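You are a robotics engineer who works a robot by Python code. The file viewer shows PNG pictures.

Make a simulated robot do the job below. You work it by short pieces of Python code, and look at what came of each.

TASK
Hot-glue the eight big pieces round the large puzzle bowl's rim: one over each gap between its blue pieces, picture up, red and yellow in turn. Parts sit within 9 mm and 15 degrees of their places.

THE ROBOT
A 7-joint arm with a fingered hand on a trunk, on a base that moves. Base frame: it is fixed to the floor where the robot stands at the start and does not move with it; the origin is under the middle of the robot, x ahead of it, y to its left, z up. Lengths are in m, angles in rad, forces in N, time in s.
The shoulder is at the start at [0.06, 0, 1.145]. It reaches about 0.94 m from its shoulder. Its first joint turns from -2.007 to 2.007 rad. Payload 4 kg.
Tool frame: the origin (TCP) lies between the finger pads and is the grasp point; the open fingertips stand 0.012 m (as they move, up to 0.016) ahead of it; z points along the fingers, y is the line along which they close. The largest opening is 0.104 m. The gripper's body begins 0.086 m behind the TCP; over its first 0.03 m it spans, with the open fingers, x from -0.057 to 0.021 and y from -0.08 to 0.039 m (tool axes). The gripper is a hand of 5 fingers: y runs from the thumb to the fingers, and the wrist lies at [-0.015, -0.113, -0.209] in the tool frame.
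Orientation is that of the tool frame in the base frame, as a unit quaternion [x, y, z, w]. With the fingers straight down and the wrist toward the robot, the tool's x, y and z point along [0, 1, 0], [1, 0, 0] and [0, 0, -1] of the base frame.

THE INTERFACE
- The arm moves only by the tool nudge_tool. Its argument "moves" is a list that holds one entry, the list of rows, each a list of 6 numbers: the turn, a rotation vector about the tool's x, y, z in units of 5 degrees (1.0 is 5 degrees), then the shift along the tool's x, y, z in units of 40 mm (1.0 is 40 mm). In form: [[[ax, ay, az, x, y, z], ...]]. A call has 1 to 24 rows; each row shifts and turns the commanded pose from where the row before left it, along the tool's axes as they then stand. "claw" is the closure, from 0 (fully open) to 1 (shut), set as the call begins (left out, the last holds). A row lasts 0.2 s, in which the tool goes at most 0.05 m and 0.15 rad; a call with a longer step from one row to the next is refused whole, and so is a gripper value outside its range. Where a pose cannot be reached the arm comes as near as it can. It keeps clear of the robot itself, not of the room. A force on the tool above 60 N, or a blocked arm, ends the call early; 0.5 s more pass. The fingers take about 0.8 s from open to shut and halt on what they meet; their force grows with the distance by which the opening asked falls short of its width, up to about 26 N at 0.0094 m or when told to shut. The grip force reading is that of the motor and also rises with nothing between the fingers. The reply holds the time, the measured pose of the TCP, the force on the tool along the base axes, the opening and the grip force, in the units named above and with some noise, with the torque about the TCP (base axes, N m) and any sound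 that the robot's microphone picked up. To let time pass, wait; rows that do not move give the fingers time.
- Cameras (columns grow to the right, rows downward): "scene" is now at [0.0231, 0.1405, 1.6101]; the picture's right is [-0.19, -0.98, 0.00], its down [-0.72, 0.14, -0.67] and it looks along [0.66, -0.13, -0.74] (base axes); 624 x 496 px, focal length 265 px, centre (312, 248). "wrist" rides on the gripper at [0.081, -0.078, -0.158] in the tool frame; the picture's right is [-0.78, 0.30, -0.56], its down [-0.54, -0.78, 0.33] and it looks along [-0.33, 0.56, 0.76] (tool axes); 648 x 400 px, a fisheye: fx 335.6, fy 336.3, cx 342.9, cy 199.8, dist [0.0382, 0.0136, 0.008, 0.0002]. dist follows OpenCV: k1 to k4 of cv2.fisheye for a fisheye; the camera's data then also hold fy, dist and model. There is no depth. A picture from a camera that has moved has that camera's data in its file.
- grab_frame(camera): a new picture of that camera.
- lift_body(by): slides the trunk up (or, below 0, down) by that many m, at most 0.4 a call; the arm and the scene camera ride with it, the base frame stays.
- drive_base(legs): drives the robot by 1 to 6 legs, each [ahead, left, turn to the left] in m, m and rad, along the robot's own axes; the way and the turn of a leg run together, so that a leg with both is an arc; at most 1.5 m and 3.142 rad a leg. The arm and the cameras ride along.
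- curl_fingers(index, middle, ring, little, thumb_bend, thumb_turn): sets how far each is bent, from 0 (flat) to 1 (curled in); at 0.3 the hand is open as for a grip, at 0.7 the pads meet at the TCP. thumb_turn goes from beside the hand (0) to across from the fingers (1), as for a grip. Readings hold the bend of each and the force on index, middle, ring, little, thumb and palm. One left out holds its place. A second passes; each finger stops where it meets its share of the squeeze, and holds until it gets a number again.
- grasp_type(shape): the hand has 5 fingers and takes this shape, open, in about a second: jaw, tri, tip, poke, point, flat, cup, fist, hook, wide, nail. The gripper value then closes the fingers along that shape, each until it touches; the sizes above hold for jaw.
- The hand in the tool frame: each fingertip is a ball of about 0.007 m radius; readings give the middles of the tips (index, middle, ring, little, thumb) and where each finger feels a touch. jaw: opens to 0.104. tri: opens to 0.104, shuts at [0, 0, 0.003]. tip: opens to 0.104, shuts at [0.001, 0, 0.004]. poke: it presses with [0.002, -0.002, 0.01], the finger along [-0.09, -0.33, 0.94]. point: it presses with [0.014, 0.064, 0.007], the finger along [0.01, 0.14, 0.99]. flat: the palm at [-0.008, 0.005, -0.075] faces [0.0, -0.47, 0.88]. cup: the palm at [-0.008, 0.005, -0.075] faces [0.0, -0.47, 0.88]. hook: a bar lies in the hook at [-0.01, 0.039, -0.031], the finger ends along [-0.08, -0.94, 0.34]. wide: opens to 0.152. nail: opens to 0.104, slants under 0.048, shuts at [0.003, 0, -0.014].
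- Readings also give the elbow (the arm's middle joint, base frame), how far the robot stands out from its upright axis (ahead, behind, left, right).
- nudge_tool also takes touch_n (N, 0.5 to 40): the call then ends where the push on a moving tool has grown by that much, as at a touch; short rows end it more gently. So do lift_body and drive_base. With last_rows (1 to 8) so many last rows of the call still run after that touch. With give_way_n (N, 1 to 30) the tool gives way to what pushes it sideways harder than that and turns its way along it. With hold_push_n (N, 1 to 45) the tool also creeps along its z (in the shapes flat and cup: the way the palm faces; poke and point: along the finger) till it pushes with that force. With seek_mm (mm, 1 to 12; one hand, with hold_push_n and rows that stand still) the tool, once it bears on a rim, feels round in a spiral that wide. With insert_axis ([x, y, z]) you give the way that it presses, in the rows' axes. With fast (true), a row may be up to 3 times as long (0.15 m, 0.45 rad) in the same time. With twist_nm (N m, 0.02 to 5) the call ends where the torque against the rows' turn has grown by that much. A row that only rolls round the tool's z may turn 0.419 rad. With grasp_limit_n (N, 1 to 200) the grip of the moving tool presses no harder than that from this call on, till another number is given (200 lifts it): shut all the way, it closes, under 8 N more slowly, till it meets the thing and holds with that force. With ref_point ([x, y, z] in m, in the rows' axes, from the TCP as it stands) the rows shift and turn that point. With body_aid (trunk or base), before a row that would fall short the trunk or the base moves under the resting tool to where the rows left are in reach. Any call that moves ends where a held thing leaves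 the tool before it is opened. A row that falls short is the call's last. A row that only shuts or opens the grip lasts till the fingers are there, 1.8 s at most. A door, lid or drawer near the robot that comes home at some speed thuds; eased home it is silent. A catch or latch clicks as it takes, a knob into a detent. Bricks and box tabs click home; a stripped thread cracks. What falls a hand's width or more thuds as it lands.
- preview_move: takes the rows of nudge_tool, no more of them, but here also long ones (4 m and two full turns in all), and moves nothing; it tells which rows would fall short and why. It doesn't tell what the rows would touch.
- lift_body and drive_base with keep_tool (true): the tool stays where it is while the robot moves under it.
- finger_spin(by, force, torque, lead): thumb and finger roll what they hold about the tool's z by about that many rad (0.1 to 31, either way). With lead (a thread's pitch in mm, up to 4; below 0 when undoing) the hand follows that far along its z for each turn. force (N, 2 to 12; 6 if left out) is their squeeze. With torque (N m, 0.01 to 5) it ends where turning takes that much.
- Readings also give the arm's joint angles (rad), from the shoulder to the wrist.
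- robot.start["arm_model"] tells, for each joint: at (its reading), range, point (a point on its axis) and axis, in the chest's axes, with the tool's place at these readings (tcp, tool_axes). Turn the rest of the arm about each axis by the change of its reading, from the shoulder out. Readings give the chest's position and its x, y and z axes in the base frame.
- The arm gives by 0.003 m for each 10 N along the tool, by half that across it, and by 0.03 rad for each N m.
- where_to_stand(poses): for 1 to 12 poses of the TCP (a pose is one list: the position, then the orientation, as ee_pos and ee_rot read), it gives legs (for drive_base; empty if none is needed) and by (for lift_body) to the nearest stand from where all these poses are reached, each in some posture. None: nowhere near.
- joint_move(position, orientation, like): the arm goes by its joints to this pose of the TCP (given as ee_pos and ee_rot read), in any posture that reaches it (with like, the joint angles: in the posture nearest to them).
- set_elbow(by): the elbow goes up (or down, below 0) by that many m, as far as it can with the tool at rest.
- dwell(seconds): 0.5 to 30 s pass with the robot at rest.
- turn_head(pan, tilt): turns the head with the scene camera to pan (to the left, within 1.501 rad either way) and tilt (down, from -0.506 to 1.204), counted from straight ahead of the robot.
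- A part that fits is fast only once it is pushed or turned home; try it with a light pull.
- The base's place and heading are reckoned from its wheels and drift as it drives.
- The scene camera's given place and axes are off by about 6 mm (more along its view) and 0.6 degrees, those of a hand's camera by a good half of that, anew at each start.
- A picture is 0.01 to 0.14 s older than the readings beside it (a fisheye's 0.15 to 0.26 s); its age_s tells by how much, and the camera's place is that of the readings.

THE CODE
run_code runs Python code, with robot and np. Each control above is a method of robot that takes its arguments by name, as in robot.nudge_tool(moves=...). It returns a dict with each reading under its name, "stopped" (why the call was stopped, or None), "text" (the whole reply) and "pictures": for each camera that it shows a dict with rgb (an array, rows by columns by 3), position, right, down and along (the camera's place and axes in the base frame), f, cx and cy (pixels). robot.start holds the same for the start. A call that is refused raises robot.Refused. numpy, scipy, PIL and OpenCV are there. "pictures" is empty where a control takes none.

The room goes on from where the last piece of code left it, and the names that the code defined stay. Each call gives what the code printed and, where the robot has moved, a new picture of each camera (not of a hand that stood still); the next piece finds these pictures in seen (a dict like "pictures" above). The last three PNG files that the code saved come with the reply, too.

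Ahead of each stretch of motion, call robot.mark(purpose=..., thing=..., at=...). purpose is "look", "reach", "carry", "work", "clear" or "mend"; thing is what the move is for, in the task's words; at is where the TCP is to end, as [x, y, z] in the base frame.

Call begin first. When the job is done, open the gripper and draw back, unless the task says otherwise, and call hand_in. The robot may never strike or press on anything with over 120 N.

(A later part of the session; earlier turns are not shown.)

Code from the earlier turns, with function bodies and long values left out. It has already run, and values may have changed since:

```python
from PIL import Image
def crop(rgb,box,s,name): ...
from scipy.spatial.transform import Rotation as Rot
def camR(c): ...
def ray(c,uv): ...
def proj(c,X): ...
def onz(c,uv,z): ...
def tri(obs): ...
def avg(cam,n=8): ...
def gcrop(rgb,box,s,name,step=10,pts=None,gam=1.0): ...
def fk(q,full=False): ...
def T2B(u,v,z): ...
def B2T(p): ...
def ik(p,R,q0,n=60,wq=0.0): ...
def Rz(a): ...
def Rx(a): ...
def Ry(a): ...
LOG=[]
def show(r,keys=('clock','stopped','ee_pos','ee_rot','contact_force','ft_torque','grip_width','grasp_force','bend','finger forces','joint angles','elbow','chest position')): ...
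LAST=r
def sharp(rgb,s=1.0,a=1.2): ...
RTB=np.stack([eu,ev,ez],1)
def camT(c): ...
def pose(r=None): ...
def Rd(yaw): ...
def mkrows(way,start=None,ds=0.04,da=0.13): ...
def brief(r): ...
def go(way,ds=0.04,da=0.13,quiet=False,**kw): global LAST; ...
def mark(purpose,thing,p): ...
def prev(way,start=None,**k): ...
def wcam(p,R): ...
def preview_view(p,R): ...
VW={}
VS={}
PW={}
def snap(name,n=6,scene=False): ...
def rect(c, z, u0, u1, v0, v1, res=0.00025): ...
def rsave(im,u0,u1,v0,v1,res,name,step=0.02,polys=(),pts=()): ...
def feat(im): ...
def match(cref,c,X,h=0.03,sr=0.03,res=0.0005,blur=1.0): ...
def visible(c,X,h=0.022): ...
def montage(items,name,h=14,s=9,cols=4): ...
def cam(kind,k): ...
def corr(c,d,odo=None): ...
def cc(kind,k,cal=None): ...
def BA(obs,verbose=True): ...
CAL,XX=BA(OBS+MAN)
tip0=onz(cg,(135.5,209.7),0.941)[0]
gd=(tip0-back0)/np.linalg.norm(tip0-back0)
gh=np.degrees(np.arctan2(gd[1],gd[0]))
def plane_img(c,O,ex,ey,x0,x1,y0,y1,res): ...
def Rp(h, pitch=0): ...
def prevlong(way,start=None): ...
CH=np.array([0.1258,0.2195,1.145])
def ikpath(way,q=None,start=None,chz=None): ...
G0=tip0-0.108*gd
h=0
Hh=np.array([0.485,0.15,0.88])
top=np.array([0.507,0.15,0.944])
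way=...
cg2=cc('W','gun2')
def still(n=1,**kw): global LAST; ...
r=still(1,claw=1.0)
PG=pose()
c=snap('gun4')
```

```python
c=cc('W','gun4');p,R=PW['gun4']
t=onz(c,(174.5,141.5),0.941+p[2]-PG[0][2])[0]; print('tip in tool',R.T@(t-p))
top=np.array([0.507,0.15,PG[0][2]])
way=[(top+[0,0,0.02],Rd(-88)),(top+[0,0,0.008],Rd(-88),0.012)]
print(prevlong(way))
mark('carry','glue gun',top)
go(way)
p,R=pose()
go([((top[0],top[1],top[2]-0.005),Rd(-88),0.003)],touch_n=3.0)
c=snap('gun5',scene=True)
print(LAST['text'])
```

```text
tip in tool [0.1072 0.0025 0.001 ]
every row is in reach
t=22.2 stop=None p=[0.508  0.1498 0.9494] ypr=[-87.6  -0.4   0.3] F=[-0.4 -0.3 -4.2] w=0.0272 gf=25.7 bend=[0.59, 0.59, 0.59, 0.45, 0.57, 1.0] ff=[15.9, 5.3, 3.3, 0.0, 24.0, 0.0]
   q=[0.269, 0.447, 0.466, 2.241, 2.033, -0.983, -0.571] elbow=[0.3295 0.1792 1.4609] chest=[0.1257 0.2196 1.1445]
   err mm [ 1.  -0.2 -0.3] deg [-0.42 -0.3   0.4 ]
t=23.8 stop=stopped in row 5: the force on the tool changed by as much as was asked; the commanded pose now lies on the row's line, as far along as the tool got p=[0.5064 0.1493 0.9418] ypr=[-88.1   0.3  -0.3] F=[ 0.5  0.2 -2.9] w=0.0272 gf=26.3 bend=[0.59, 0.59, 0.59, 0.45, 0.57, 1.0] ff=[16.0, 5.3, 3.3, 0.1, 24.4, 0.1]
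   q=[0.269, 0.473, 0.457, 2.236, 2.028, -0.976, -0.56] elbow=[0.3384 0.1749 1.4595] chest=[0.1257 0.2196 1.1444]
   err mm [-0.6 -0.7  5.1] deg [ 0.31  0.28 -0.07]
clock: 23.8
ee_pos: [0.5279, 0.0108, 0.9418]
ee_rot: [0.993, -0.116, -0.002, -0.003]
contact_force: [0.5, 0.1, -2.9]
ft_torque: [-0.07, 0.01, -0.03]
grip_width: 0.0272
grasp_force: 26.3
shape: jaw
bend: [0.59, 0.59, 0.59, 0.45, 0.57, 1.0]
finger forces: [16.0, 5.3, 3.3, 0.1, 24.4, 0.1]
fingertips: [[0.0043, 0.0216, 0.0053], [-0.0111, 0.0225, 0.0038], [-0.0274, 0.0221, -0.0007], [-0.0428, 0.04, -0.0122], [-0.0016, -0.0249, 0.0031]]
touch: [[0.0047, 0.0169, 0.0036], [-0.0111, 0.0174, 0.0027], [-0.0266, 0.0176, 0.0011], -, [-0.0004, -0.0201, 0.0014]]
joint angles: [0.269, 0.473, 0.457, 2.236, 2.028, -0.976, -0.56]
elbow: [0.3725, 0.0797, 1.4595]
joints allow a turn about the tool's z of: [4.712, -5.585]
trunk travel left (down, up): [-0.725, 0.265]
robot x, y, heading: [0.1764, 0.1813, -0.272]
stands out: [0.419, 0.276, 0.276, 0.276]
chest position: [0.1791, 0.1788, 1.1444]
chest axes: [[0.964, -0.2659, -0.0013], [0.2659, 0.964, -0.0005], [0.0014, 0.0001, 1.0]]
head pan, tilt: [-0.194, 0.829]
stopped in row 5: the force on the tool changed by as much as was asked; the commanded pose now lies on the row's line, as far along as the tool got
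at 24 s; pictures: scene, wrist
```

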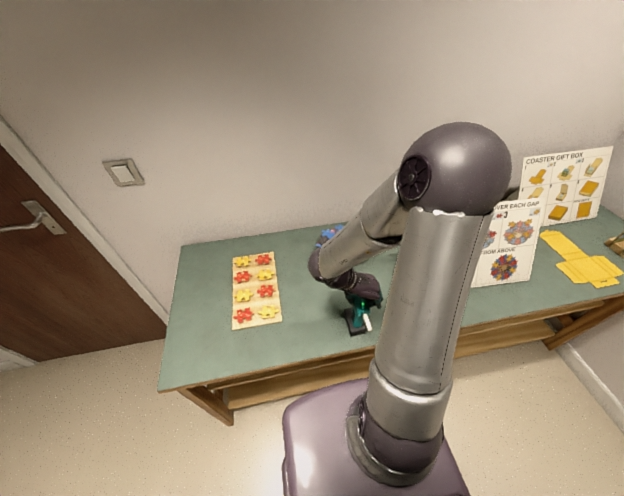

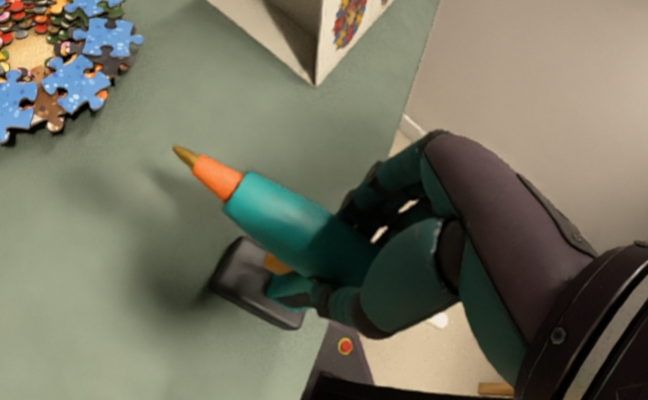

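```python
def handspheres(tips=None):
    tips=np.array(LAST['fingertips']) if tips is None else np.array(tips); S=[]
    M=np.array([[0.008,0.035,-0.068],[-0.011,0.036,-0.072],[-0.029,0.034,-0.071],[-0.046,0.028,-0.073],[0.0,-0.028,-0.088]])
    for i in range(5):
        for f in (0,.25,.5,.75,1): S.append(np.r_[tips[i]*(1-f)+M[i]*f,0.008+0.004*f+(0.008*f if i==4 else 0)])
    for x in (0.005,-0.017,-0.04):
        for y,z in ((0.02,-0.085),(-0.01,-0.103),(-0.04,-0.12)): S.append([x,y,z,0.018])
    S+=[[-0.015,-0.066,-0.146,0.038],[-0.015,-0.09,-0.18,0.042],[-0.015,-0.1134,-0.2092,0.05],[0.085,-0.085,-0.168,0.03],[0.045,-0.08,-0.165,0.018]]
    return np.array(S)
OPEN=[[0.0054,0.0582,0.0028],[-0.0113,0.0585,0.0044],[-0.0283,0.0589,0.0],[-0.0424,0.0572,-0.0194],[-0.0006,-0.0587,0.0018]]
def dseg(X,a,b):
    a=np.array(a,float);b=np.array(b,float);t=np.clip((X-a)@(b-a)/((b-a)@(b-a)),0,1);return np.linalg.norm(X-a-t[:,None]*(b-a),axis=1)
def dbox(X,c,hs,R=np.eye(3)):
    q=np.abs((X-c)@R)-hs; return np.linalg.norm(np.maximum(q,0),axis=1)+np.minimum(q.max(1),0)
GUN=dict(tip=np.array([0.613,0.155,0.941]),h=3.0)
def gunspheres():
    S=[[s,0,0,r] for s,r in((-0.003,.003),(-.015,.006),(-.03,.009),(-.05,.016),(-.07,.019),(-.09,.021),(-.11,.022),(-.13,.022),(-.148,.02),(-.175,.006),(-.2,.006))]
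    S+=[[-0.128-0.08*abs(z),0,z,.016] for z in(-.035,-.05,-.065,-.08,-.1)]+[[-.105,0,z,.009] for z in(-.03,-.045,-.06)]
    S+=[[s,y,-.128,.013] for s in(-.082,-.11,-.143) for y in(-.011,.011)]
    return np.array(S)
def obst(X,gun=True):
    d={'table':dbox(X,[0.69,-0.3,0.78],[0.28,1.05,0.02]),'tray':dbox(X,[0.704,0.458,0.808],[0.153,0.082,0.008]),'wall':0.97-X[:,0],
       'card':np.min([dbox(X,[0.64,-0.325,0.94],[0.004,0.215,0.16],Ry(29)),dbox(X,[0.75,-0.325,0.93],[0.05,0.215,0.14])],0)}
    r=np.hypot(X[:,0]-0.817,X[:,1]-0.098)-0.113; z=X[:,2]-0.845
    d['bowl']=np.hypot(np.maximum(r,0),np.maximum(z,0))+np.minimum(np.maximum(r,z),0)
    if gun:
        G=gunspheres(); C=GUN['tip']+G[:,:3]@Rz(GUN['h']).T
        d['gun']=(np.linalg.norm(X[:,None]-C[None],axis=2)-G[:,3]).min(1)
    return d
def check(way,start=None,tips=None,gun=True,extra=None):
    S=handspheres(tips); p,R=start or pose()
    if extra is not None: S=np.vstack([S,extra])
    for j,w in enumerate(way):
        p1,R1=np.array(w[0],float),w[1]; rv=Rot.from_matrix(R.T@R1).as_rotvec(); n=int(max(np.linalg.norm(p1-p)/0.008,np.linalg.norm(rv)/0.04))+1; m={}
        for i in range(1,n+1):
            Ri=R@Rot.from_rotvec(rv*i/n).as_matrix(); X=p+(p1-p)*i/n+S[:,:3]@Ri.T
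            for k,d in obst(X,gun).items():
                d=d-S[:,3]; a=d.argmin()
                if k not in m or d[a]<m[k][0]: m[k]=(round(float(d[a]),3),int(a),round(i/n,2))
        print(' seg',j,{k:v for k,v in m.items() if v[0]<0.03}); p,R=p1,R1
p,R=pose()
Rmid=Rot.from_matrix(R)*Rot.from_rotvec(0.5*Rot.from_matrix(R.T@Rp(3)).as_rotvec())
way=[(p+[0,0,0.05],R,0.025),((0.50,0.06,0.975),Rmid.as_matrix()),((0.485,0.055,0.885),Rp(3))]
check(way,tips=OPEN); print(prevlong(way)); ikpath(way)
```

```text
seg 0 {'gun': (0.026, 21, 0.14)}
 seg 1 {'gun': (0.026, 20, 0.59)}
 seg 2 {'table': (0.025, 36, 1.0)}
every row is in reach
[0.5064 0.1493 0.9918] q [ 0.32  0.32  0.51  2.22  2.18 -1.04 -0.74] err 0.0 elbow [0.29 0.18 1.48] wrist [0.49 0.26 1.2 ]
[0.5   0.06  0.975] q [ 1.93  0.85  1.15  2.3   2.84 -0.17 -2.78] err 0.0213 elbow [ 0.09 -0.03  1.38] wrist [ 0.35 -0.02  1.14]
[0.485 0.055 0.885] q [ 1.93  2.69  1.98  1.53  1.99 -1.74 -2.98] err 0.0757 elbow [0.13 0.07 0.83] wrist [ 0.38 -0.16  0.88]
at 24 s; pictures: scene, wrist
```

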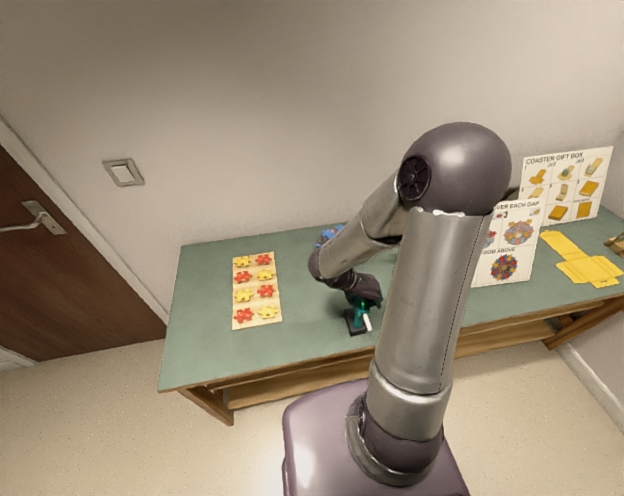

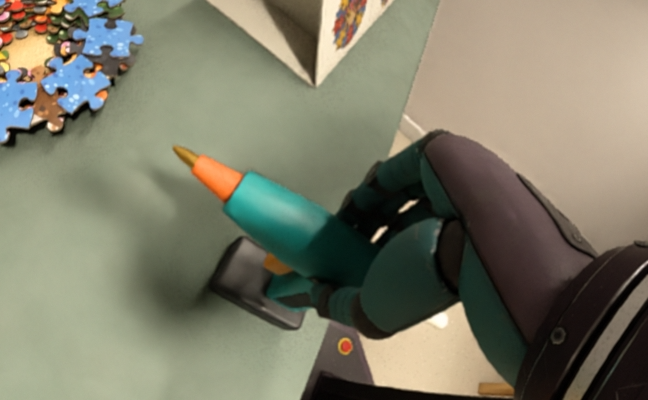

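```python
r=robot.preview_move(moves=[mkrows(way,ds=0.12,da=0.5)]); print({k:v for k,v in r.items()})
def ike(p,R,q0,elbow=None,ch=None):
    ch=CH if ch is None else ch
    q,e=ik(np.array(p)-ch,R,q0,200); return q,e
def jway(q0,q1,n=16):
    out=[]
    for i in range(1,n+1):
        P_,R_=fk(q0+(q1-q0)*i/n); out.append((P_+CH,R_))
    return out
def checkj(q0,q1,tips=None,gun=True,extra=None,n=60):
    S=handspheres(tips); m={}
    if extra is not None: S=np.vstack([S,extra])
    for i in range(n+1):
        P_,R_,pts,_=fk(q0+(q1-q0)*i/n,True); X=P_+CH+S[:,:3]@R_.T
        A=np.linspace(pts[3],pts[5],7)+CH; X=np.vstack([X,A]); rad=np.r_[S[:,3],[0.06]*7]
        for k,d in obst(X,gun).items():
            d=d-rad; a=d.argmin()
            if k not in m or d[a]<m[k][0]: m[k]=(round(float(d[a]),3),int(a),round(i/n,2))
    print(' joint path',{k:v for k,v in m.items() if v[0]<0.05})
p,R=pose()
qa,_=ike(p+[0,0,0.05],R,LAST['joint angles'])
for pre in [(0.485,0.055,0.885),(0.485,0.04,0.90)]:
  for q0 in [(1.3,1.36,0.3,1.6,0.9,1.4,-1.2),(1.0,1.3,-0.1,1.6,1.3,1.6,-1.4)]:
    qb,e=ike(pre,Rp(3),q0); print(qb,e,fk(qb,True)[2][3]+CH); checkj(qa,qb,OPEN); print(np.array([w[0] for w in jway(qa,qb,8)]).T)
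```

```text
{'stopped': None, 'text': 'every row is in reach\nfingertips at the last pose, as now bent (base frame): [[0.504, -0.073, 0.888], [0.505, -0.075, 0.873], [0.504, -0.079, 0.857], [0.519, -0.094, 0.841], [0.459, -0.066, 0.883]]', 'every row is in reach': '', 'fingertips at the last pose, as now bent (base frame)': [[0.504, -0.073, 0.888], [0.505, -0.075, 0.873], [0.504, -0.079, 0.857], [0.519, -0.094, 0.841], [0.459, -0.066, 0.883]], 'pictures': {}}
[ 1.3233  1.4152  0.2873  1.5231  0.8417  1.4878 -1.2292] 4.090604697542487e-06 [ 0.2694 -0.1185  1.1987]
 joint path {'table': (0.015, 45, 1.0), 'bowl': (-0.002, 5, 0.63), 'gun': (0.007, 21, 0.3)}
[[0.579  0.6353 0.6701 0.6803 0.6647 0.6246 0.5631 0.485 ]
 [0.1432 0.1329 0.1196 0.105  0.0907 0.0778 0.0663 0.055 ]
 [0.9557 0.9278 0.9071 0.8924 0.8832 0.879  0.8798 0.885 ]]
[ 1.0114  1.3851 -0.0941  1.5232  1.1617  1.7486 -1.3953] 2.3526473008535194e-05 [ 0.3673 -0.0749  1.2093]
 joint path {'table': (0.015, 45, 1.0), 'bowl': (-0.009, 5, 0.62), 'gun': (0.007, 21, 0.3)}
[[0.5783 0.635  0.6704 0.6805 0.6641 0.6229 0.561  0.485 ]
 [0.1472 0.1381 0.1241 0.1086 0.0943 0.0821 0.0703 0.055 ]
 [0.9525 0.9233 0.9016 0.8854 0.8742 0.8692 0.8724 0.885 ]]
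[ 1.3326  1.3824  0.2885  1.5088  0.8399  1.5203 -1.1933] 1.0379052663984215e-05 [ 0.2658 -0.1174  1.21  ]
 joint path {'table': (0.029, 45, 1.0), 'bowl': (0.004, 10, 0.6), 'gun': (0.013, 21, 0.28)}
[[0.5813 0.6397 0.6761 0.687  0.6711 0.6297 0.566  0.485 ]
 [0.1431 0.1321 0.1173 0.1007 0.0839 0.0684 0.054  0.04  ]
 [0.9577 0.9327 0.9152 0.9036 0.8966 0.8938 0.895  0.9   ]]
[ 1.0244  1.3537 -0.1006  1.5089  1.1536  1.7755 -1.358 ] 3.973446553274486e-05 [ 0.3623 -0.0754  1.2201]
 joint path {'table': (0.029, 45, 1.0), 'bowl': (-0.003, 10, 0.58), 'gun': (0.011, 21, 0.28)}
[[0.5804 0.6391 0.6758 0.6864 0.6696 0.6272 0.5634 0.485 ]
 [0.1464 0.1356 0.1196 0.1018 0.0853 0.0709 0.0571 0.04  ]
 [0.9545 0.9281 0.9093 0.8958 0.8867 0.8831 0.887  0.9   ]]
at 24 s; pictures: scene, wrist
```

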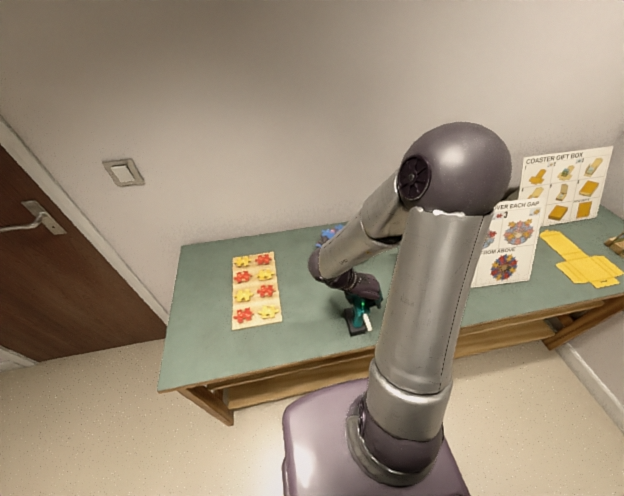

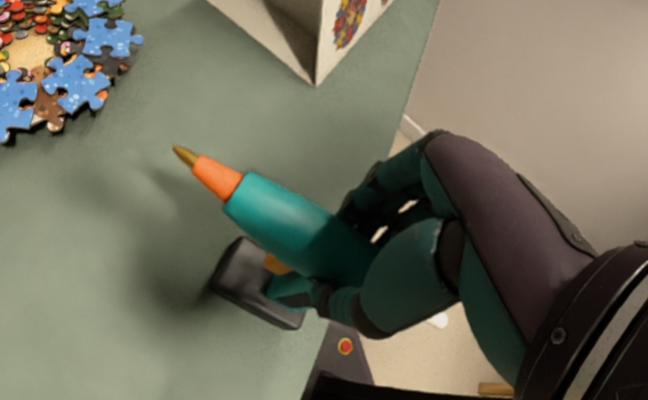

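```python
p,R=pose()
for lift,pre in [(0.08,(0.485,0.04,0.93)),(0.10,(0.485,0.04,0.93)),(0.10,(0.485,0.02,0.95))]:
    qa,_=ike(p+[0,0,lift],R,LAST['joint angles'])
    qb,e=ike(pre,Rp(3),(1.3,1.36,0.3,1.6,0.9,1.4,-1.2)); print(lift,pre,qb,e); checkj(qa,qb,OPEN)
    w=jway(qa,qb,12); 
    import io,contextlib
    with contextlib.redirect_stdout(io.StringIO()): qe=ikpath(w,q=qa,start=(p+[0,0,lift],R))
    print('   tracked end',qe)
```

```text
0.08 (0.485, 0.04, 0.93) [ 1.3432  1.3027  0.3016  1.5689  0.8518  1.5248 -1.1716] 1.393577382514316e-05
 joint path {'bowl': (0.038, 10, 0.67), 'gun': (0.034, 20, 0.3)}
   tracked end [ 1.3756  1.3131  0.343   1.5689  0.8175  1.5004 -1.1494]
0.1 (0.485, 0.04, 0.93) [ 1.3432  1.3027  0.3016  1.5689  0.8518  1.5248 -1.1716] 1.393577382514316e-05
 joint path {'card': (0.048, 31, 0.78), 'bowl': (0.048, 10, 0.68)}
   tracked end [ 1.3986  1.3214  0.3725  1.5689  0.7924  1.4832 -1.1329]
0.1 (0.485, 0.02, 0.95) [ 1.3549  1.2642  0.3037  1.5394  0.8516  1.5715 -1.12  ] 5.947781518457783e-05
 joint path {'card': (0.036, 31, 0.8)}
   tracked end [ 1.4229  1.288   0.395   1.5394  0.7788  1.521  -1.0725]
at 24 s; pictures: none, as the robot has not moved
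```

```python
def jmove(p,R,like):
    global LAST
    r=robot.joint_move(position=[float(x) for x in RTB@np.array(p,float)],orientation=[float(x) for x in Rot.from_matrix(RTB@R).as_quat()],like=[float(x) for x in like]); LAST=r; LOG.append(r); brief(r)
    pp,RR=pose(); print('   err mm',((pp-np.array(p))*1000).round(1),'deg',np.degrees(Rot.from_matrix(RR@R.T).as_rotvec()).round(2)); return r
p,R=pose(); PSET=(p.copy(),R.copy())
mark('clear','glue gun',p+[0,0,0.08])
go([(p,R),(p+[0,0,-0.0],R),(p+[0,0,0.02],R,0.01),(p+[0,0,0.08],R,0.03)],claw=0.0)
c=snap('gun6',n=3)
mark('reach','glue gun',(0.485,0.05,0.92))
qb,e=ike((0.485,0.05,0.92),Rp(3),(1.3,1.36,0.3,1.6,0.9,1.4,-1.2))
checkj(np.array(LAST['joint angles']),qb,OPEN)
jmove((0.485,0.05,0.92),Rp(3),qb)
c=snap('side',scene=True)
gcrop(sharp(c['rgb']),(150,0,550,400),3,'a.png',20,gam=0.7)
Image.fromarray(VW['gun6']['rgb']).save('b.png')
```

```text
t=27.1 stop=None p=[0.5075 0.1514 1.0224] ypr=[-88.1   0.3  -0.3] F=[ 0.6 -0.6  0.2] w=0.1017 gf=0.1 bend=[0.31, 0.3, 0.3, 0.3, 0.3, 0.97] ff=[0.0, 0.1, 0.0, 0.1, 0.0, 0.1]
   q=[0.344, 0.223, 0.532, 2.194, 2.264, -1.079, -0.862] elbow=[0.2578 0.1925 1.4875] chest=[0.1253 0.2196 1.1445]
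   err mm [1.1 2.1 0.6] deg [0. 0. 0.]
 joint path {'table': (0.049, 45, 1.0), 'bowl': (0.029, 10, 0.63), 'gun': (0.029, 20, 0.3)}
t=31.7 stop=None p=[0.4851 0.0504 0.9207] ypr=[ 3.  -0.1 90.1] F=[-0.1 -0.2 -0.2] w=0.0961 gf=0.2 bend=[0.31, 0.3, 0.3, 0.3, 0.34, 0.97] ff=[0.0, 0.0, 0.1, 0.0, 0.0, 0.1]
   q=[1.347, 1.326, 0.318, 1.581, 0.841, 1.494, -1.189] elbow=[ 0.2594 -0.1142  1.2273] chest=[0.1239 0.2175 1.1461]
   err mm [0.1 0.4 0.7] deg [ 0.07 -0.05  0.03]
at 32 s; pictures: scene, wrist, a.png, b.png
```

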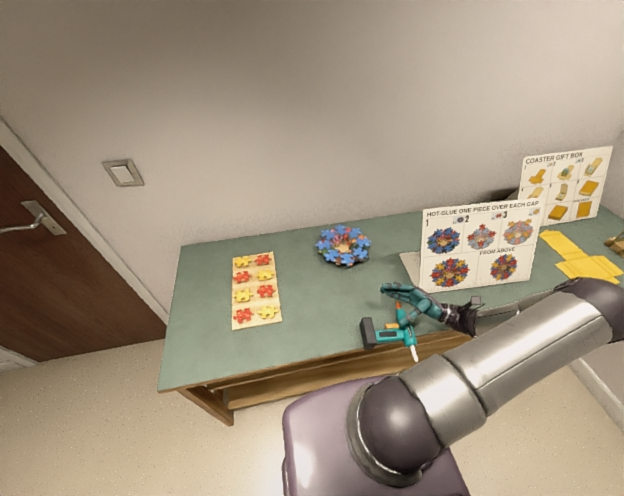

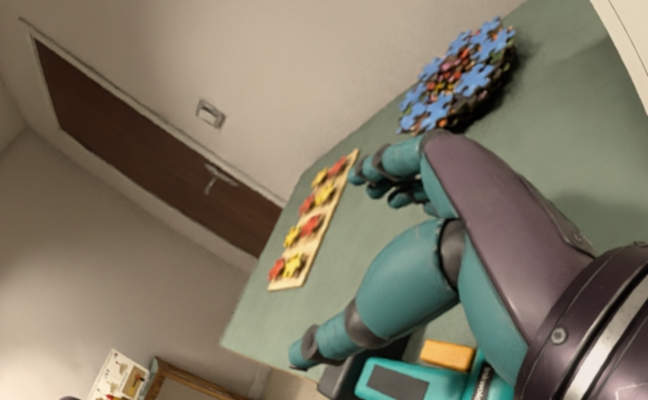

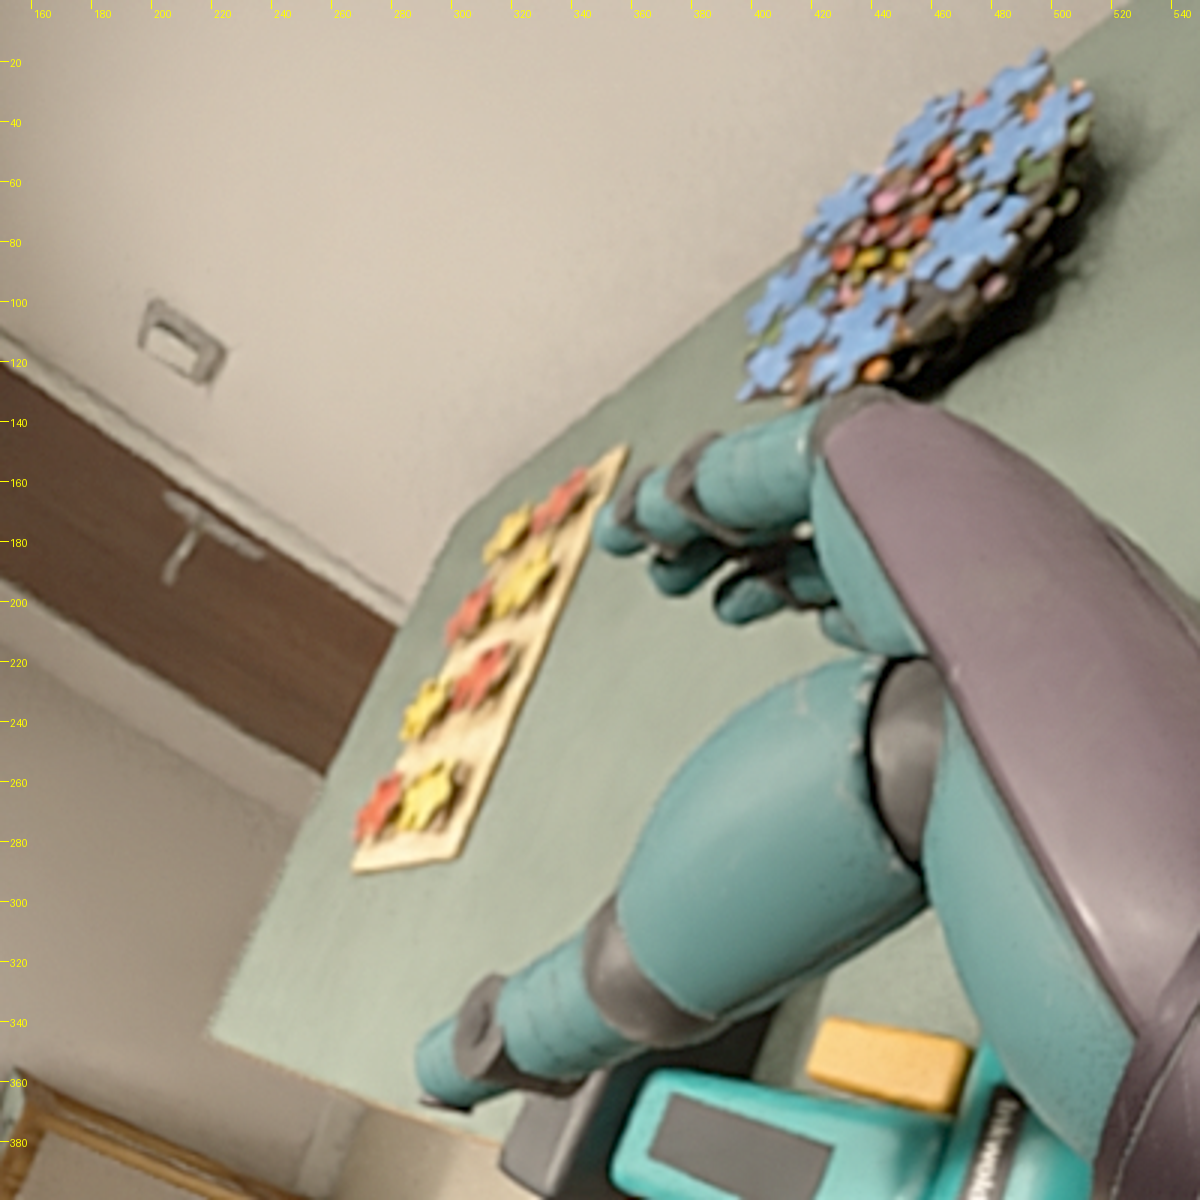

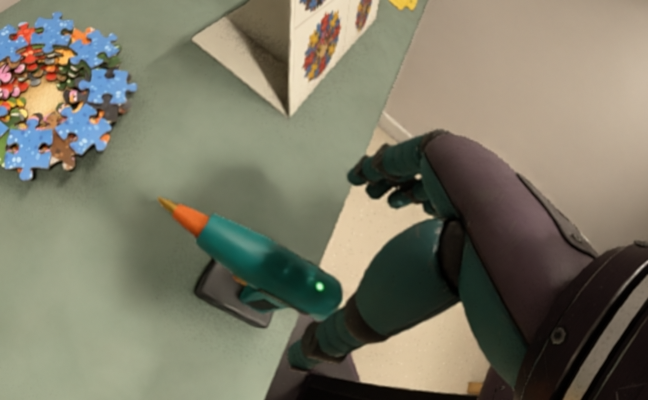

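```python
print(LOG[-1]['text'])
c=snap('side2',n=10,scene=True)
r=robot.grab_frame(camera='scene'); print(r.keys())
print(np.abs(VS['side2']['rgb'].astype(float)-VS['side']['rgb'])[280:370,350:440].max())
gcrop(sharp(VS['side2']['rgb']),(345,270,490,375),8,'a.png',10,gam=0.8)
gcrop(sharp(VW['side2']['rgb']),(290,300,540,400),5,'b.png',10,gam=0.8)
Bx=(0.34,0.62,-0.08,0.24)
rsave(rect(cc('S','side2'),0.82,*Bx,0.0003),*Bx,0.0003,'c.png')
```

```text
clock: 31.7
ee_pos: [0.4813, -0.079, 0.9207]
ee_rot: [0.55, 0.444, 0.551, -0.444]
contact_force: [-0.2, -0.2, -0.2]
ft_torque: [0.02, 0.01, 0.01]
grip_width: 0.0961
grasp_force: 0.2
shape: jaw
bend: [0.31, 0.3, 0.3, 0.3, 0.34, 0.97]
finger forces: [0.0, 0.0, 0.1, 0.0, 0.0, 0.1]
fingertips: [[0.0057, 0.0589, 0.0028], [-0.011, 0.0585, 0.0041], [-0.0266, 0.0606, 0.0001], [-0.0432, 0.0578, -0.0184], [-0.0001, -0.0591, 0.0021]]
joint angles: [1.347, 1.326, 0.318, 1.581, 0.841, 1.494, -1.189]
elbow: [0.2202, -0.1784, 1.2273]
trunk travel left (down, up): [-0.725, 0.265]
robot x, y, heading: [0.1764, 0.1813, -0.272]
stands out: [0.44, 0.276, 0.276, 0.443]
chest position: [0.1768, 0.1772, 1.1461]
chest axes: [[0.964, -0.2659, -0.0007], [0.2659, 0.964, 0.001], [0.0004, -0.0012, 1.0]]
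head pan, tilt: [-0.194, 0.829]
dict_keys(['stopped', 'text', 'taken', 'pictures'])
50.0
at 35 s; pictures: a.png, b.png, c.png
```

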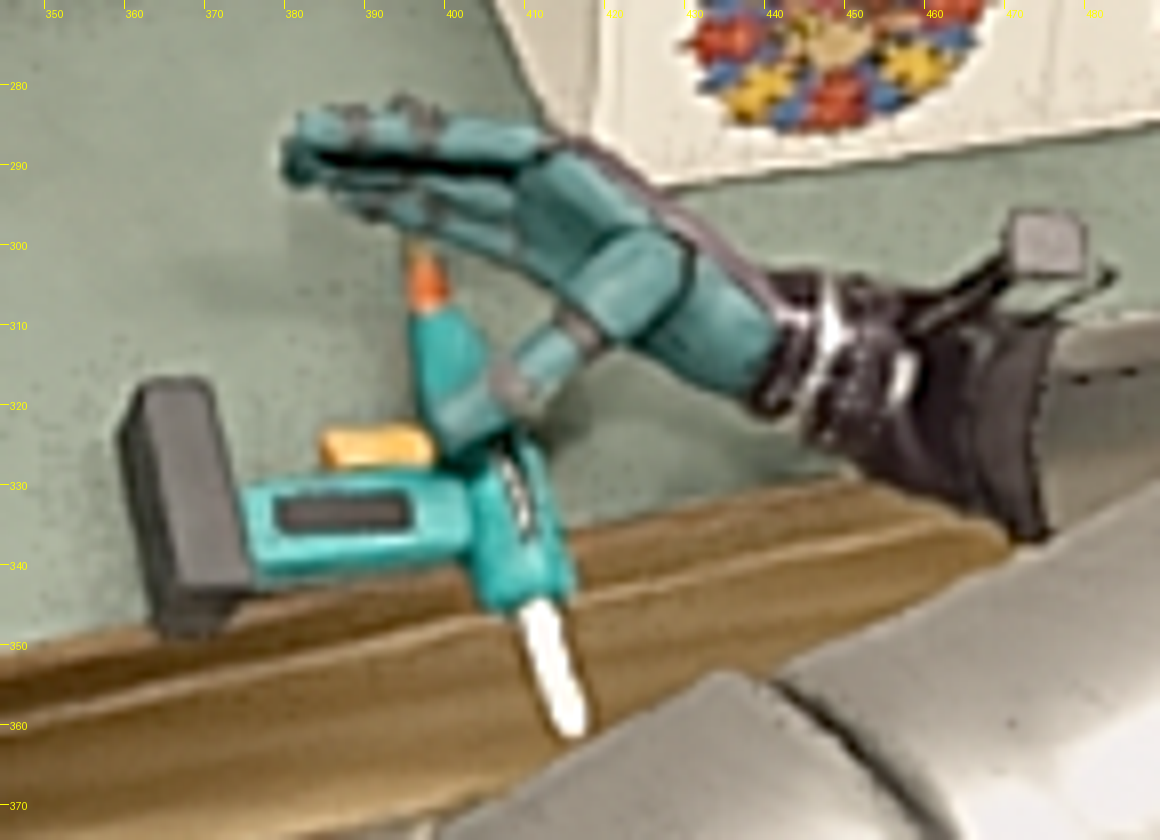

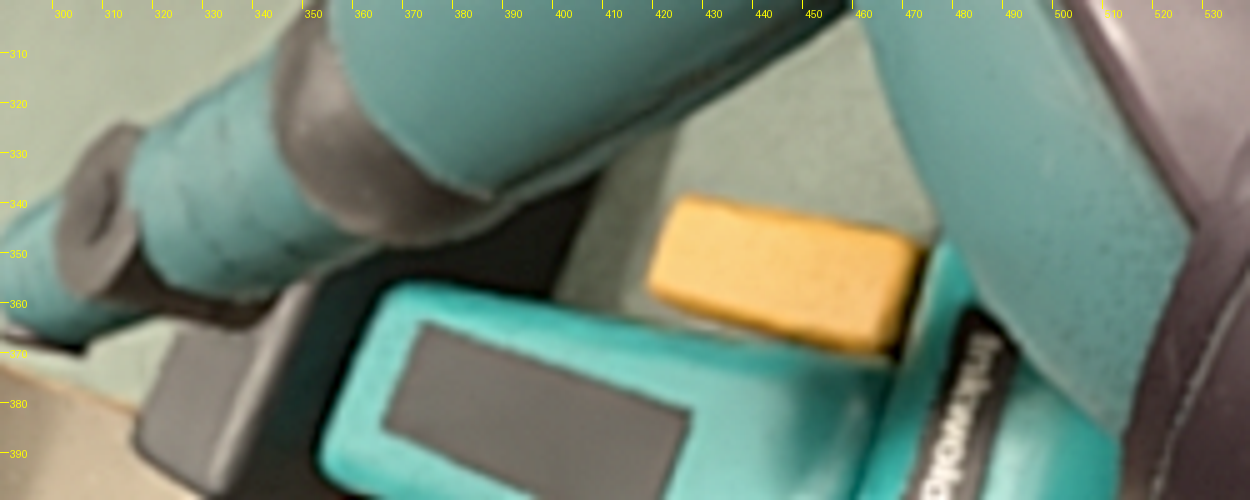

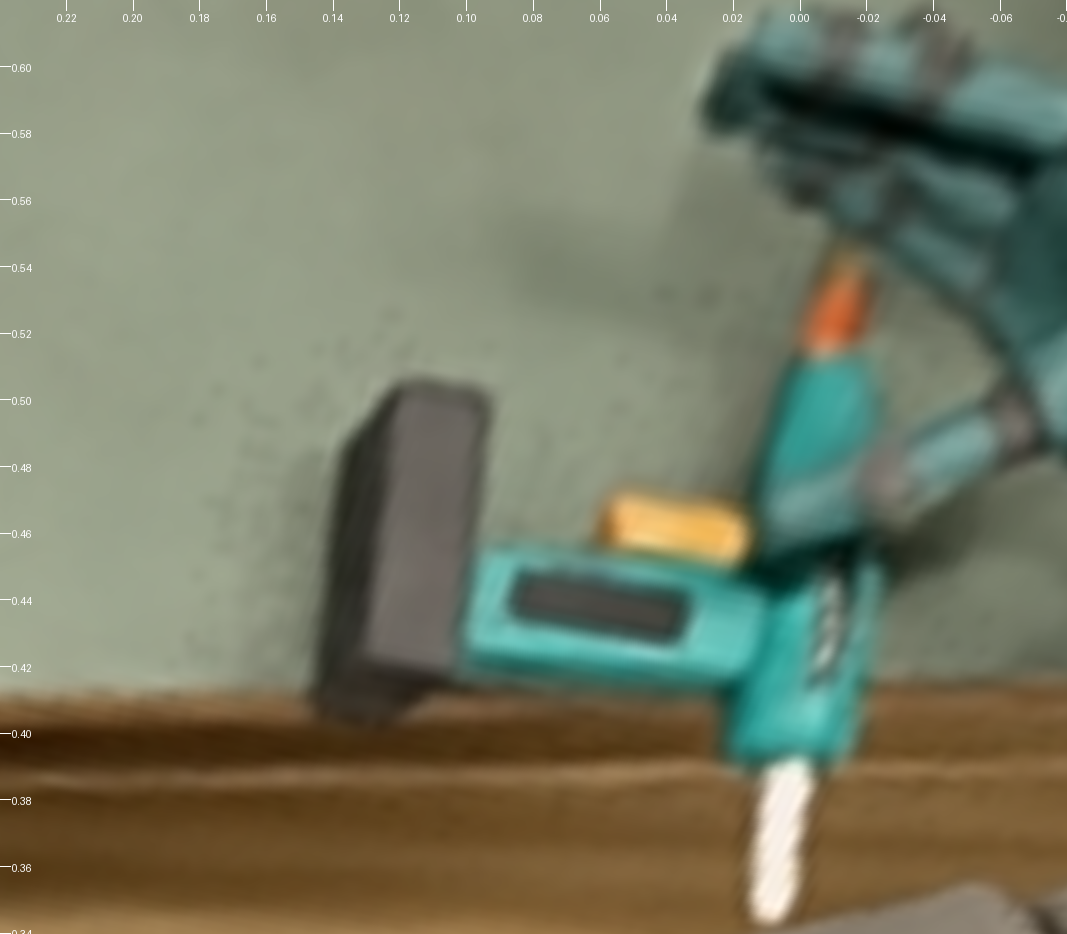

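```python
cw,cs=cc('W','side2'),cc('S','side2')
for n,a,b in [('pad FB',(374.3,364),(379,331.5)),('pad BB',(366,385),(379,335.7)),('pad FT',(428,382),(396,330.7)),('trig FB',(426,338.5),(385,323)),('trig BT',(466,370),(398,328)),('batt BB top',(316,387.5),(366.5,343))]:
    print(n,tri([(cw,a),(cs,b)]))
Bx=(0.38,0.52,-0.04,0.16)
rsave(rect(cw,0.829,*Bx,0.0002),*Bx,0.0002,'a.png',step=0.01)
for n,uv,z in [('stick end',(415.7,360.5),0.819),('barrel back',(411.5,344.5),0.819),('cone base',(398.2,307.5),0.819),('cone front',(397,300.5),0.819),('edge',(350,350.5),0.8),('edge',(440,329.5),0.8)]:
    print(n,onz(cs,uv,z)[0])
# standing gun, before the fall
print(tri([(cc('W','gun6'),(159.5,199.5)),(cc('W','gun5'),(172.5,147))]), onz(cc('W','gun6'),(159.5,199.5),0.941))
```

```text
pad FB (array([0.4413, 0.0908, 0.8416]), [array([-0. , -0.2]), array([0., 0.])])
pad BB (array([0.4269, 0.0949, 0.8405]), [array([-0.1, -3.1]), array([0.3, 0.8])])
pad FT (array([0.4353, 0.038 , 0.8382]), [array([-0. , -0.1]), array([0., 0.])])
trig FB (array([0.4676, 0.0586, 0.8299]), [array([-0.1, -1.7]), array([0.1, 0.4])])
trig BT (array([0.4479, 0.0226, 0.8238]), [array([-0., -0.]), array([0., 0.])])
batt BB top (array([0.411 , 0.1419, 0.8512]), [array([ 0. , -0.4]), array([0.1, 0.1])])
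stick end [0.3468 0.0099 0.819 ]
barrel back [0.3928 0.0016 0.819 ]
cone base [ 0.5173 -0.0087  0.819 ]
cone front [ 0.543  -0.0153  0.819 ]
edge [0.417  0.1845 0.8   ]
edge [ 0.427  -0.1172  0.8   ]
(array([0.6115, 0.1567, 0.9476]), [array([1. , 0.2]), array([-1.4, -0.4])]) [[0.613  0.1548 0.941 ]]
at 35 s; pictures: a.png
```

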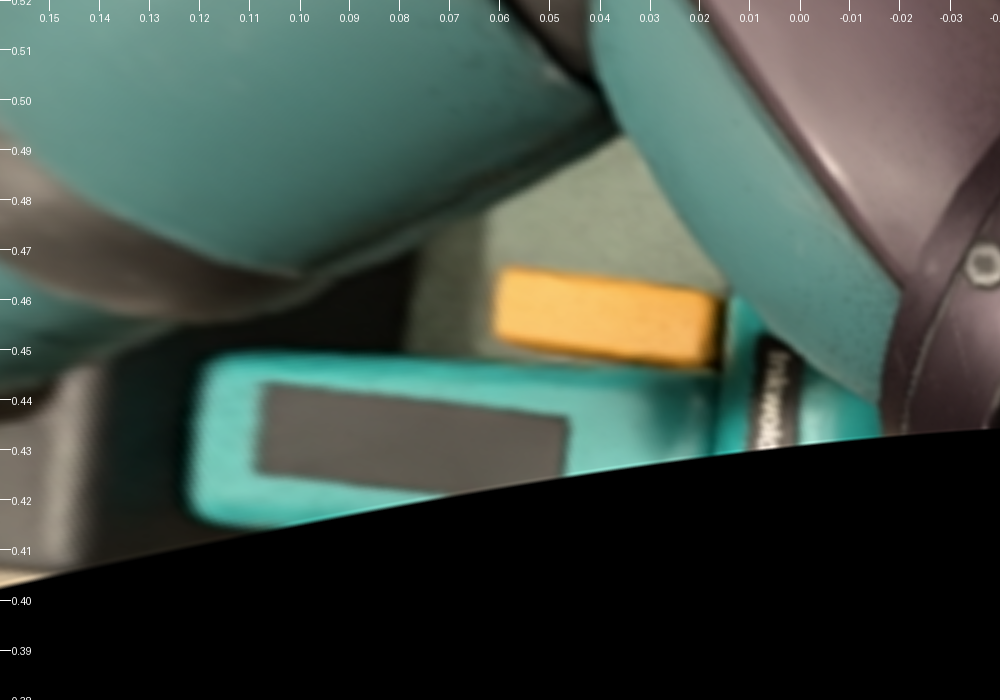

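```python
GR=Rz(-5)@Rx(90)   # gun frame (fwd,left,up) when lying on its right side
GT=np.array([0.5555,-0.0125,0.820]); print(GR, GT+GR@[-0.127,0,-0.09], GT+GR@[-0.091,0,-0.062])
GUN=dict(tip=GT,R=GR)
def gunspheres():
    S=[[s,0,0,r] for s,r in((-0.003,.003),(-.015,.006),(-.03,.009),(-.05,.016),(-.07,.019),(-.09,.021),(-.11,.022),(-.13,.022),(-.148,.02),(-.175,.006),(-.19,.006),(-.205,.006))]
    S+=[[-0.127,0,z,.016] for z in(-.035,-.05,-.065,-.08,-.095,-.11)]+[[-.099,0,z,.008] for z in(-.03,-.042,-.054)]
    S+=[[s,y,-.128,.013] for s in(-.082,-.1,-.12,-.143) for y in(-.011,.011)]
    return np.array(S)
def obst(X,gun=True):
    d={'table':dbox(X,[0.69,-0.3,0.78],[0.275,1.05,0.02]),'tray':dbox(X,[0.704,0.458,0.808],[0.153,0.082,0.008]),'wall':0.97-X[:,0],
       'card':np.min([dbox(X,[0.645,-0.325,0.935],[0.004,0.215,0.16],Ry(29)),dbox(X,[0.75,-0.325,0.93],[0.05,0.215,0.14])],0)}
    r=np.hypot(X[:,0]-0.817,X[:,1]-0.098)-0.113; z=X[:,2]-0.845
    d['bowl']=np.hypot(np.maximum(r,0),np.maximum(z,0))+np.minimum(np.maximum(r,z),0)
    if gun:
        G=gunspheres(); C=GUN['tip']+G[:,:3]@GUN['R'].T
        d['gun']=(np.linalg.norm(X[:,None]-C[None],axis=2)-G[:,3]).min(1)
    return d
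def slerp(Ra,Rb,f): return Ra@Rot.from_rotvec(f*Rot.from_matrix(Ra.T@Rb).as_rotvec()).as_matrix()
def toolin(kind,phi):  # tool axes in gun frame; hand on gun's left side, raised by phi toward the gun's top
    z=np.array([0,-np.cos(np.radians(phi)),-np.sin(np.radians(phi))]); y=np.array([1.,0,0]) if kind=='U' else np.array([-1.,0,0])
    return np.stack([np.cross(y,z),y,z],1)
for kind,phi,hz,hf in [('U',30,-0.092,0),('U',30,-0.092,-20),('B',20,-0.075,0),('B',20,-0.075,20)]:
    Tg=toolin(kind,phi); pg=np.array([-0.127,-0.002,hz]); Rg=GR@Tg; Pg=GT+GR@pg
    GRf=Rz(hf); GTf=np.array([0.49,0.16,0.941])+GRf@[0.127,0,0]; Rs=GRf@Tg; Ps=GTf+GRf@pg
    way=[]
    if kind=='B': way+=[((0.47,0.06,0.95),Rd(60)),((0.44,0.06,0.93),Rd(130))]
    way+=[(Pg-0.06*Rg[:,2],Rg),(Pg,Rg),(Pg+[0.02,0.01,0.06],Rg),(Ps+[0,0,0.04],Rs),(Ps,Rs)]
    print(kind,phi,hf); ikpath(way); print(prevlong(way))
    check([(Pg,Rg)],start=(Pg-0.06*Rg[:,2],Rg),tips=OPEN); check([(Ps,Rs)],start=(Ps+[0,0,0.01],Rs),tips=OPEN,gun=False)
```

```text
[[ 0.9962  0.     -0.0872]
 [-0.0872  0.     -0.9962]
 [ 0.      1.      0.    ]] [0.4368 0.0882 0.82  ] [0.4702 0.0572 0.82  ]
U 30 0
[0.4344 0.0603 0.87  ] q [ 1.54  0.86  0.44  2.23  1.13  0.52 -2.06] err 0.0001 elbow [ 0.19 -0.05  1.37] wrist [ 0.31 -0.05  1.04]
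[0.437  0.0902 0.818 ] q [ 1.63  1.11  0.54  2.23  1.31  0.31 -2.38] err 0.0 elbow [ 0.17 -0.1   1.3 ] wrist [ 0.31 -0.02  0.99]
[0.457  0.1002 0.878 ] q [ 1.55  0.88  0.59  2.3   1.29  0.37 -2.16] err 0.0 elbow [ 0.19 -0.05  1.37] wrist [ 0.33 -0.01  1.05]
[0.49  0.158 0.889] q [-1.64  1.55 -0.95  2.37  2.83 -0.03 -2.03] err 0.0002 elbow [0.16 0.57 1.15] wrist [0.38 0.33 1.01]
[0.49  0.158 0.849] q [-1.64  1.66 -0.86  2.3   2.83 -0.04 -1.91] err 0.0 elbow [0.16 0.56 1.12] wrist [0.38 0.33 0.97]
every row is in reach
 seg 0 {'table': (-0.004, 10, 1.0), 'gun': (0.004, 17, 1.0)}
 seg 0 {}
U 30 -20
[0.4344 0.0603 0.87  ] q [ 1.54  0.86  0.44  2.23  1.13  0.52 -2.06] err 0.0001 elbow [ 0.19 -0.05  1.37] wrist [ 0.31 -0.05  1.04]
[0.437  0.0902 0.818 ] q [ 1.63  1.11  0.54  2.23  1.31  0.31 -2.38] err 0.0 elbow [ 0.17 -0.1   1.3 ] wrist [ 0.31 -0.02  0.99]
[0.457  0.1002 0.878 ] q [ 1.55  0.88  0.59  2.3   1.29  0.37 -2.16] err 0.0 elbow [ 0.19 -0.05  1.37] wrist [ 0.33 -0.01  1.05]
[0.4893 0.1581 0.889 ] q [-1.39  1.34 -0.9   2.17  2.83 -0.45 -2.08] err 0.0002 elbow [0.25 0.55 1.23] wrist [0.44 0.36 1.01]
[0.4893 0.1581 0.849 ] q [-1.35  1.44 -0.83  2.11  2.83 -0.43 -1.98] err 0.0 elbow [0.26 0.56 1.19] wrist [0.44 0.36 0.97]
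every row is in reach
 seg 0 {'table': (-0.004, 10, 1.0), 'gun': (0.004, 17, 1.0)}
 seg 0 {'table': (0.029, 37, 1.0)}
B 20 0
[0.47 0.06 0.95] q [ 1.32  0.57  0.58  2.07  0.44  0.81 -2.18] err 0.0 elbow [0.23 0.03 1.44] wrist [ 0.43 -0.05  1.16]
[0.44 0.06 0.93] q [ 1.09  0.74  0.61  1.88 -0.18  1.25 -2.64] err 0.0 elbow [0.29 0.01 1.4 ] wrist [ 0.52 -0.02  1.14]
[0.4337 0.0528 0.8744] q [ 1.39  1.32  1.15  1.82 -0.9   1.63 -2.95] err 0.0 elbow [ 0.24 -0.12  1.23] wrist [ 0.54 -0.01  1.08]
[0.4355 0.0733 0.818 ] q [ 1.33  1.43  1.07  1.8  -0.98  1.54 -2.91] err 0.0 elbow [ 0.27 -0.12  1.19] wrist [0.54 0.01 1.02]
[0.4555 0.0833 0.878 ] q [ 1.31  1.34  1.18  1.81 -0.86  1.62 -2.87] err 0.0 elbow [ 0.27 -0.11  1.23] wrist [0.56 0.02 1.08]
[0.49  0.158 0.906] q [ 0.21  1.33  0.7   1.64 -0.98  1.98 -1.58] err 0.0 elbow [0.52 0.15 1.23] wrist [0.6  0.36 0.96]
[0.49  0.158 0.866] q [ 0.18  1.43  0.66  1.57 -1.02  1.94 -1.58] err 0.0 elbow [0.53 0.15 1.2 ] wrist [0.6  0.36 0.92]
every row is in reach
 seg 0 {'table': (0.009, 20, 1.0), 'gun': (0.013, 21, 1.0)}
 seg 0 {'table': (0.025, 15, 1.0)}
B 20 20
[0.47 0.06 0.95] q [ 1.32  0.57  0.58  2.07  0.44  0.81 -2.18] err 0.0 elbow [0.23 0.03 1.44] wrist [ 0.43 -0.05  1.16]
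[0.44 0.06 0.93] q [ 1.09  0.74  0.61  1.88 -0.18  1.25 -2.64] err 0.0 elbow [0.29 0.01 1.4 ] wrist [ 0.52 -0.02  1.14]
[0.4337 0.0528 0.8744] q [ 1.39  1.32  1.15  1.82 -0.9   1.63 -2.95] err 0.0 elbow [ 0.24 -0.12  1.23] wrist [ 0.54 -0.01  1.08]
[0.4355 0.0733 0.818 ] q [ 1.33  1.43  1.07  1.8  -0.98  1.54 -2.91] err 0.0 elbow [ 0.27 -0.12  1.19] wrist [0.54 0.01 1.02]
[0.4555 0.0833 0.878 ] q [ 1.31  1.34  1.18  1.81 -0.86  1.62 -2.87] err 0.0 elbow [ 0.27 -0.11  1.23] wrist [0.56 0.02 1.08]
[0.4907 0.1581 0.906 ] q [ 0.15  1.31  0.7   1.84 -1.19  1.95 -1.6 ] err 0.0 elbow [0.52 0.17 1.24] wrist [0.53 0.39 0.96]
[0.4907 0.1581 0.866 ] q [ 0.12  1.41  0.66  1.77 -1.23  1.91 -1.58] err 0.0 elbow [0.53 0.17 1.2 ] wrist [0.53 0.39 0.92]
every row is in reach
 seg 0 {'table': (0.009, 20, 1.0), 'gun': (0.013, 21, 1.0)}
 seg 0 {'table': (0.025, 15, 1.0)}
at 37 s; pictures: scene, wrist
```

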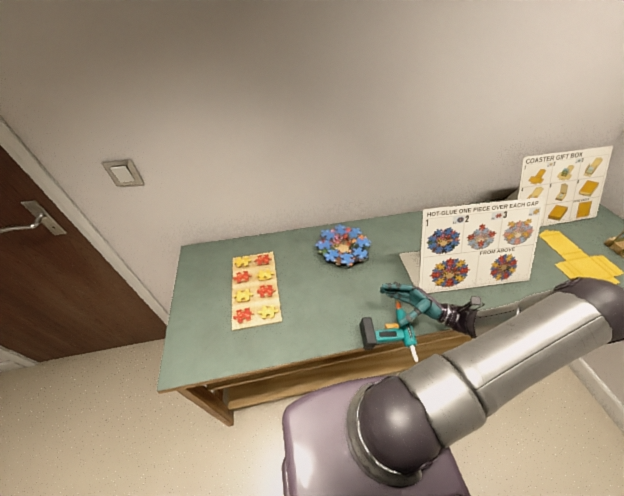

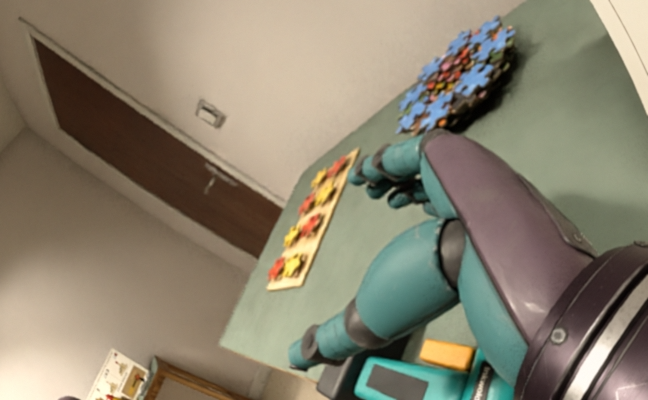

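```python
phi=27;hz=-0.079
Tg=toolin('B',phi); pg=np.array([-0.127,0.0,hz]); Rg=GR@Tg; Pg=GT+GR@pg
way=[((0.475,0.06,0.96),slerp(pose()[1],Rd(60),0.4)),((0.47,0.06,0.96),Rd(60)),((0.45,0.06,0.94),Rd(125)),(Pg-0.07*Rg[:,2],Rg)]
check(way,tips=OPEN); q=ikpath(way+[(Pg,Rg)]); print(prevlong(way+[(Pg,Rg)])); print(len(mkrows(way)))
GRf=Rz(5); GTf=np.array([0.49,0.16,0.941])+GRf@[0.127,0,0]; Rs=GRf@Tg; Ps=GTf+GRf@pg
ikpath([(Pg+[0.02,0.01,0.06],Rg),(Ps+[0,0,0.04],Rs),(Ps,Rs)],q=q,start=(Pg,Rg))
```

```text
seg 0 {}
 seg 1 {}
 seg 2 {}
 seg 3 {}
[0.475 0.06  0.96 ] q [ 1.3   0.99  0.4   1.71  0.62  1.36 -1.54] err 0.0 elbow [ 0.26 -0.07  1.34] wrist [ 0.43 -0.16  1.04]
[0.47 0.06 0.96] q [ 1.33  0.54  0.59  2.07  0.45  0.84 -2.17] err 0.0 elbow [0.23 0.04 1.44] wrist [ 0.43 -0.05  1.17]
[0.45 0.06 0.94] q [ 1.1   0.73  0.62  1.86 -0.13  1.26 -2.59] err 0.0 elbow [0.29 0.01 1.41] wrist [ 0.53 -0.02  1.15]
[0.4331 0.0456 0.8824] q [ 1.5   1.54  1.34  1.76 -0.98  1.84 -2.94] err 0.0 elbow [ 0.21 -0.13  1.16] wrist [ 0.54 -0.05  1.08]
[0.4359 0.0773 0.82  ] q [ 1.45  1.65  1.24  1.76 -1.08  1.73 -2.91] err 0.0 elbow [ 0.23 -0.13  1.12] wrist [ 0.54 -0.01  1.01]
every row is in reach
32
[0.4559 0.0873 0.88  ] q [ 1.4   1.56  1.35  1.77 -0.96  1.79 -2.84] err 0.0 elbow [ 0.24 -0.13  1.15] wrist [ 0.56 -0.    1.07]
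[0.49  0.16  0.902] q [ 0.28  1.33  0.81  1.72 -1.07  1.96 -1.63] err 0.0 elbow [0.51 0.12 1.23] wrist [0.59 0.36 0.98]
[0.49  0.16  0.862] q [ 0.25  1.42  0.76  1.66 -1.12  1.92 -1.62] err 0.0 elbow [0.52 0.13 1.2 ] wrist [0.59 0.36 0.94]
at 39 s; pictures: scene, wrist
```

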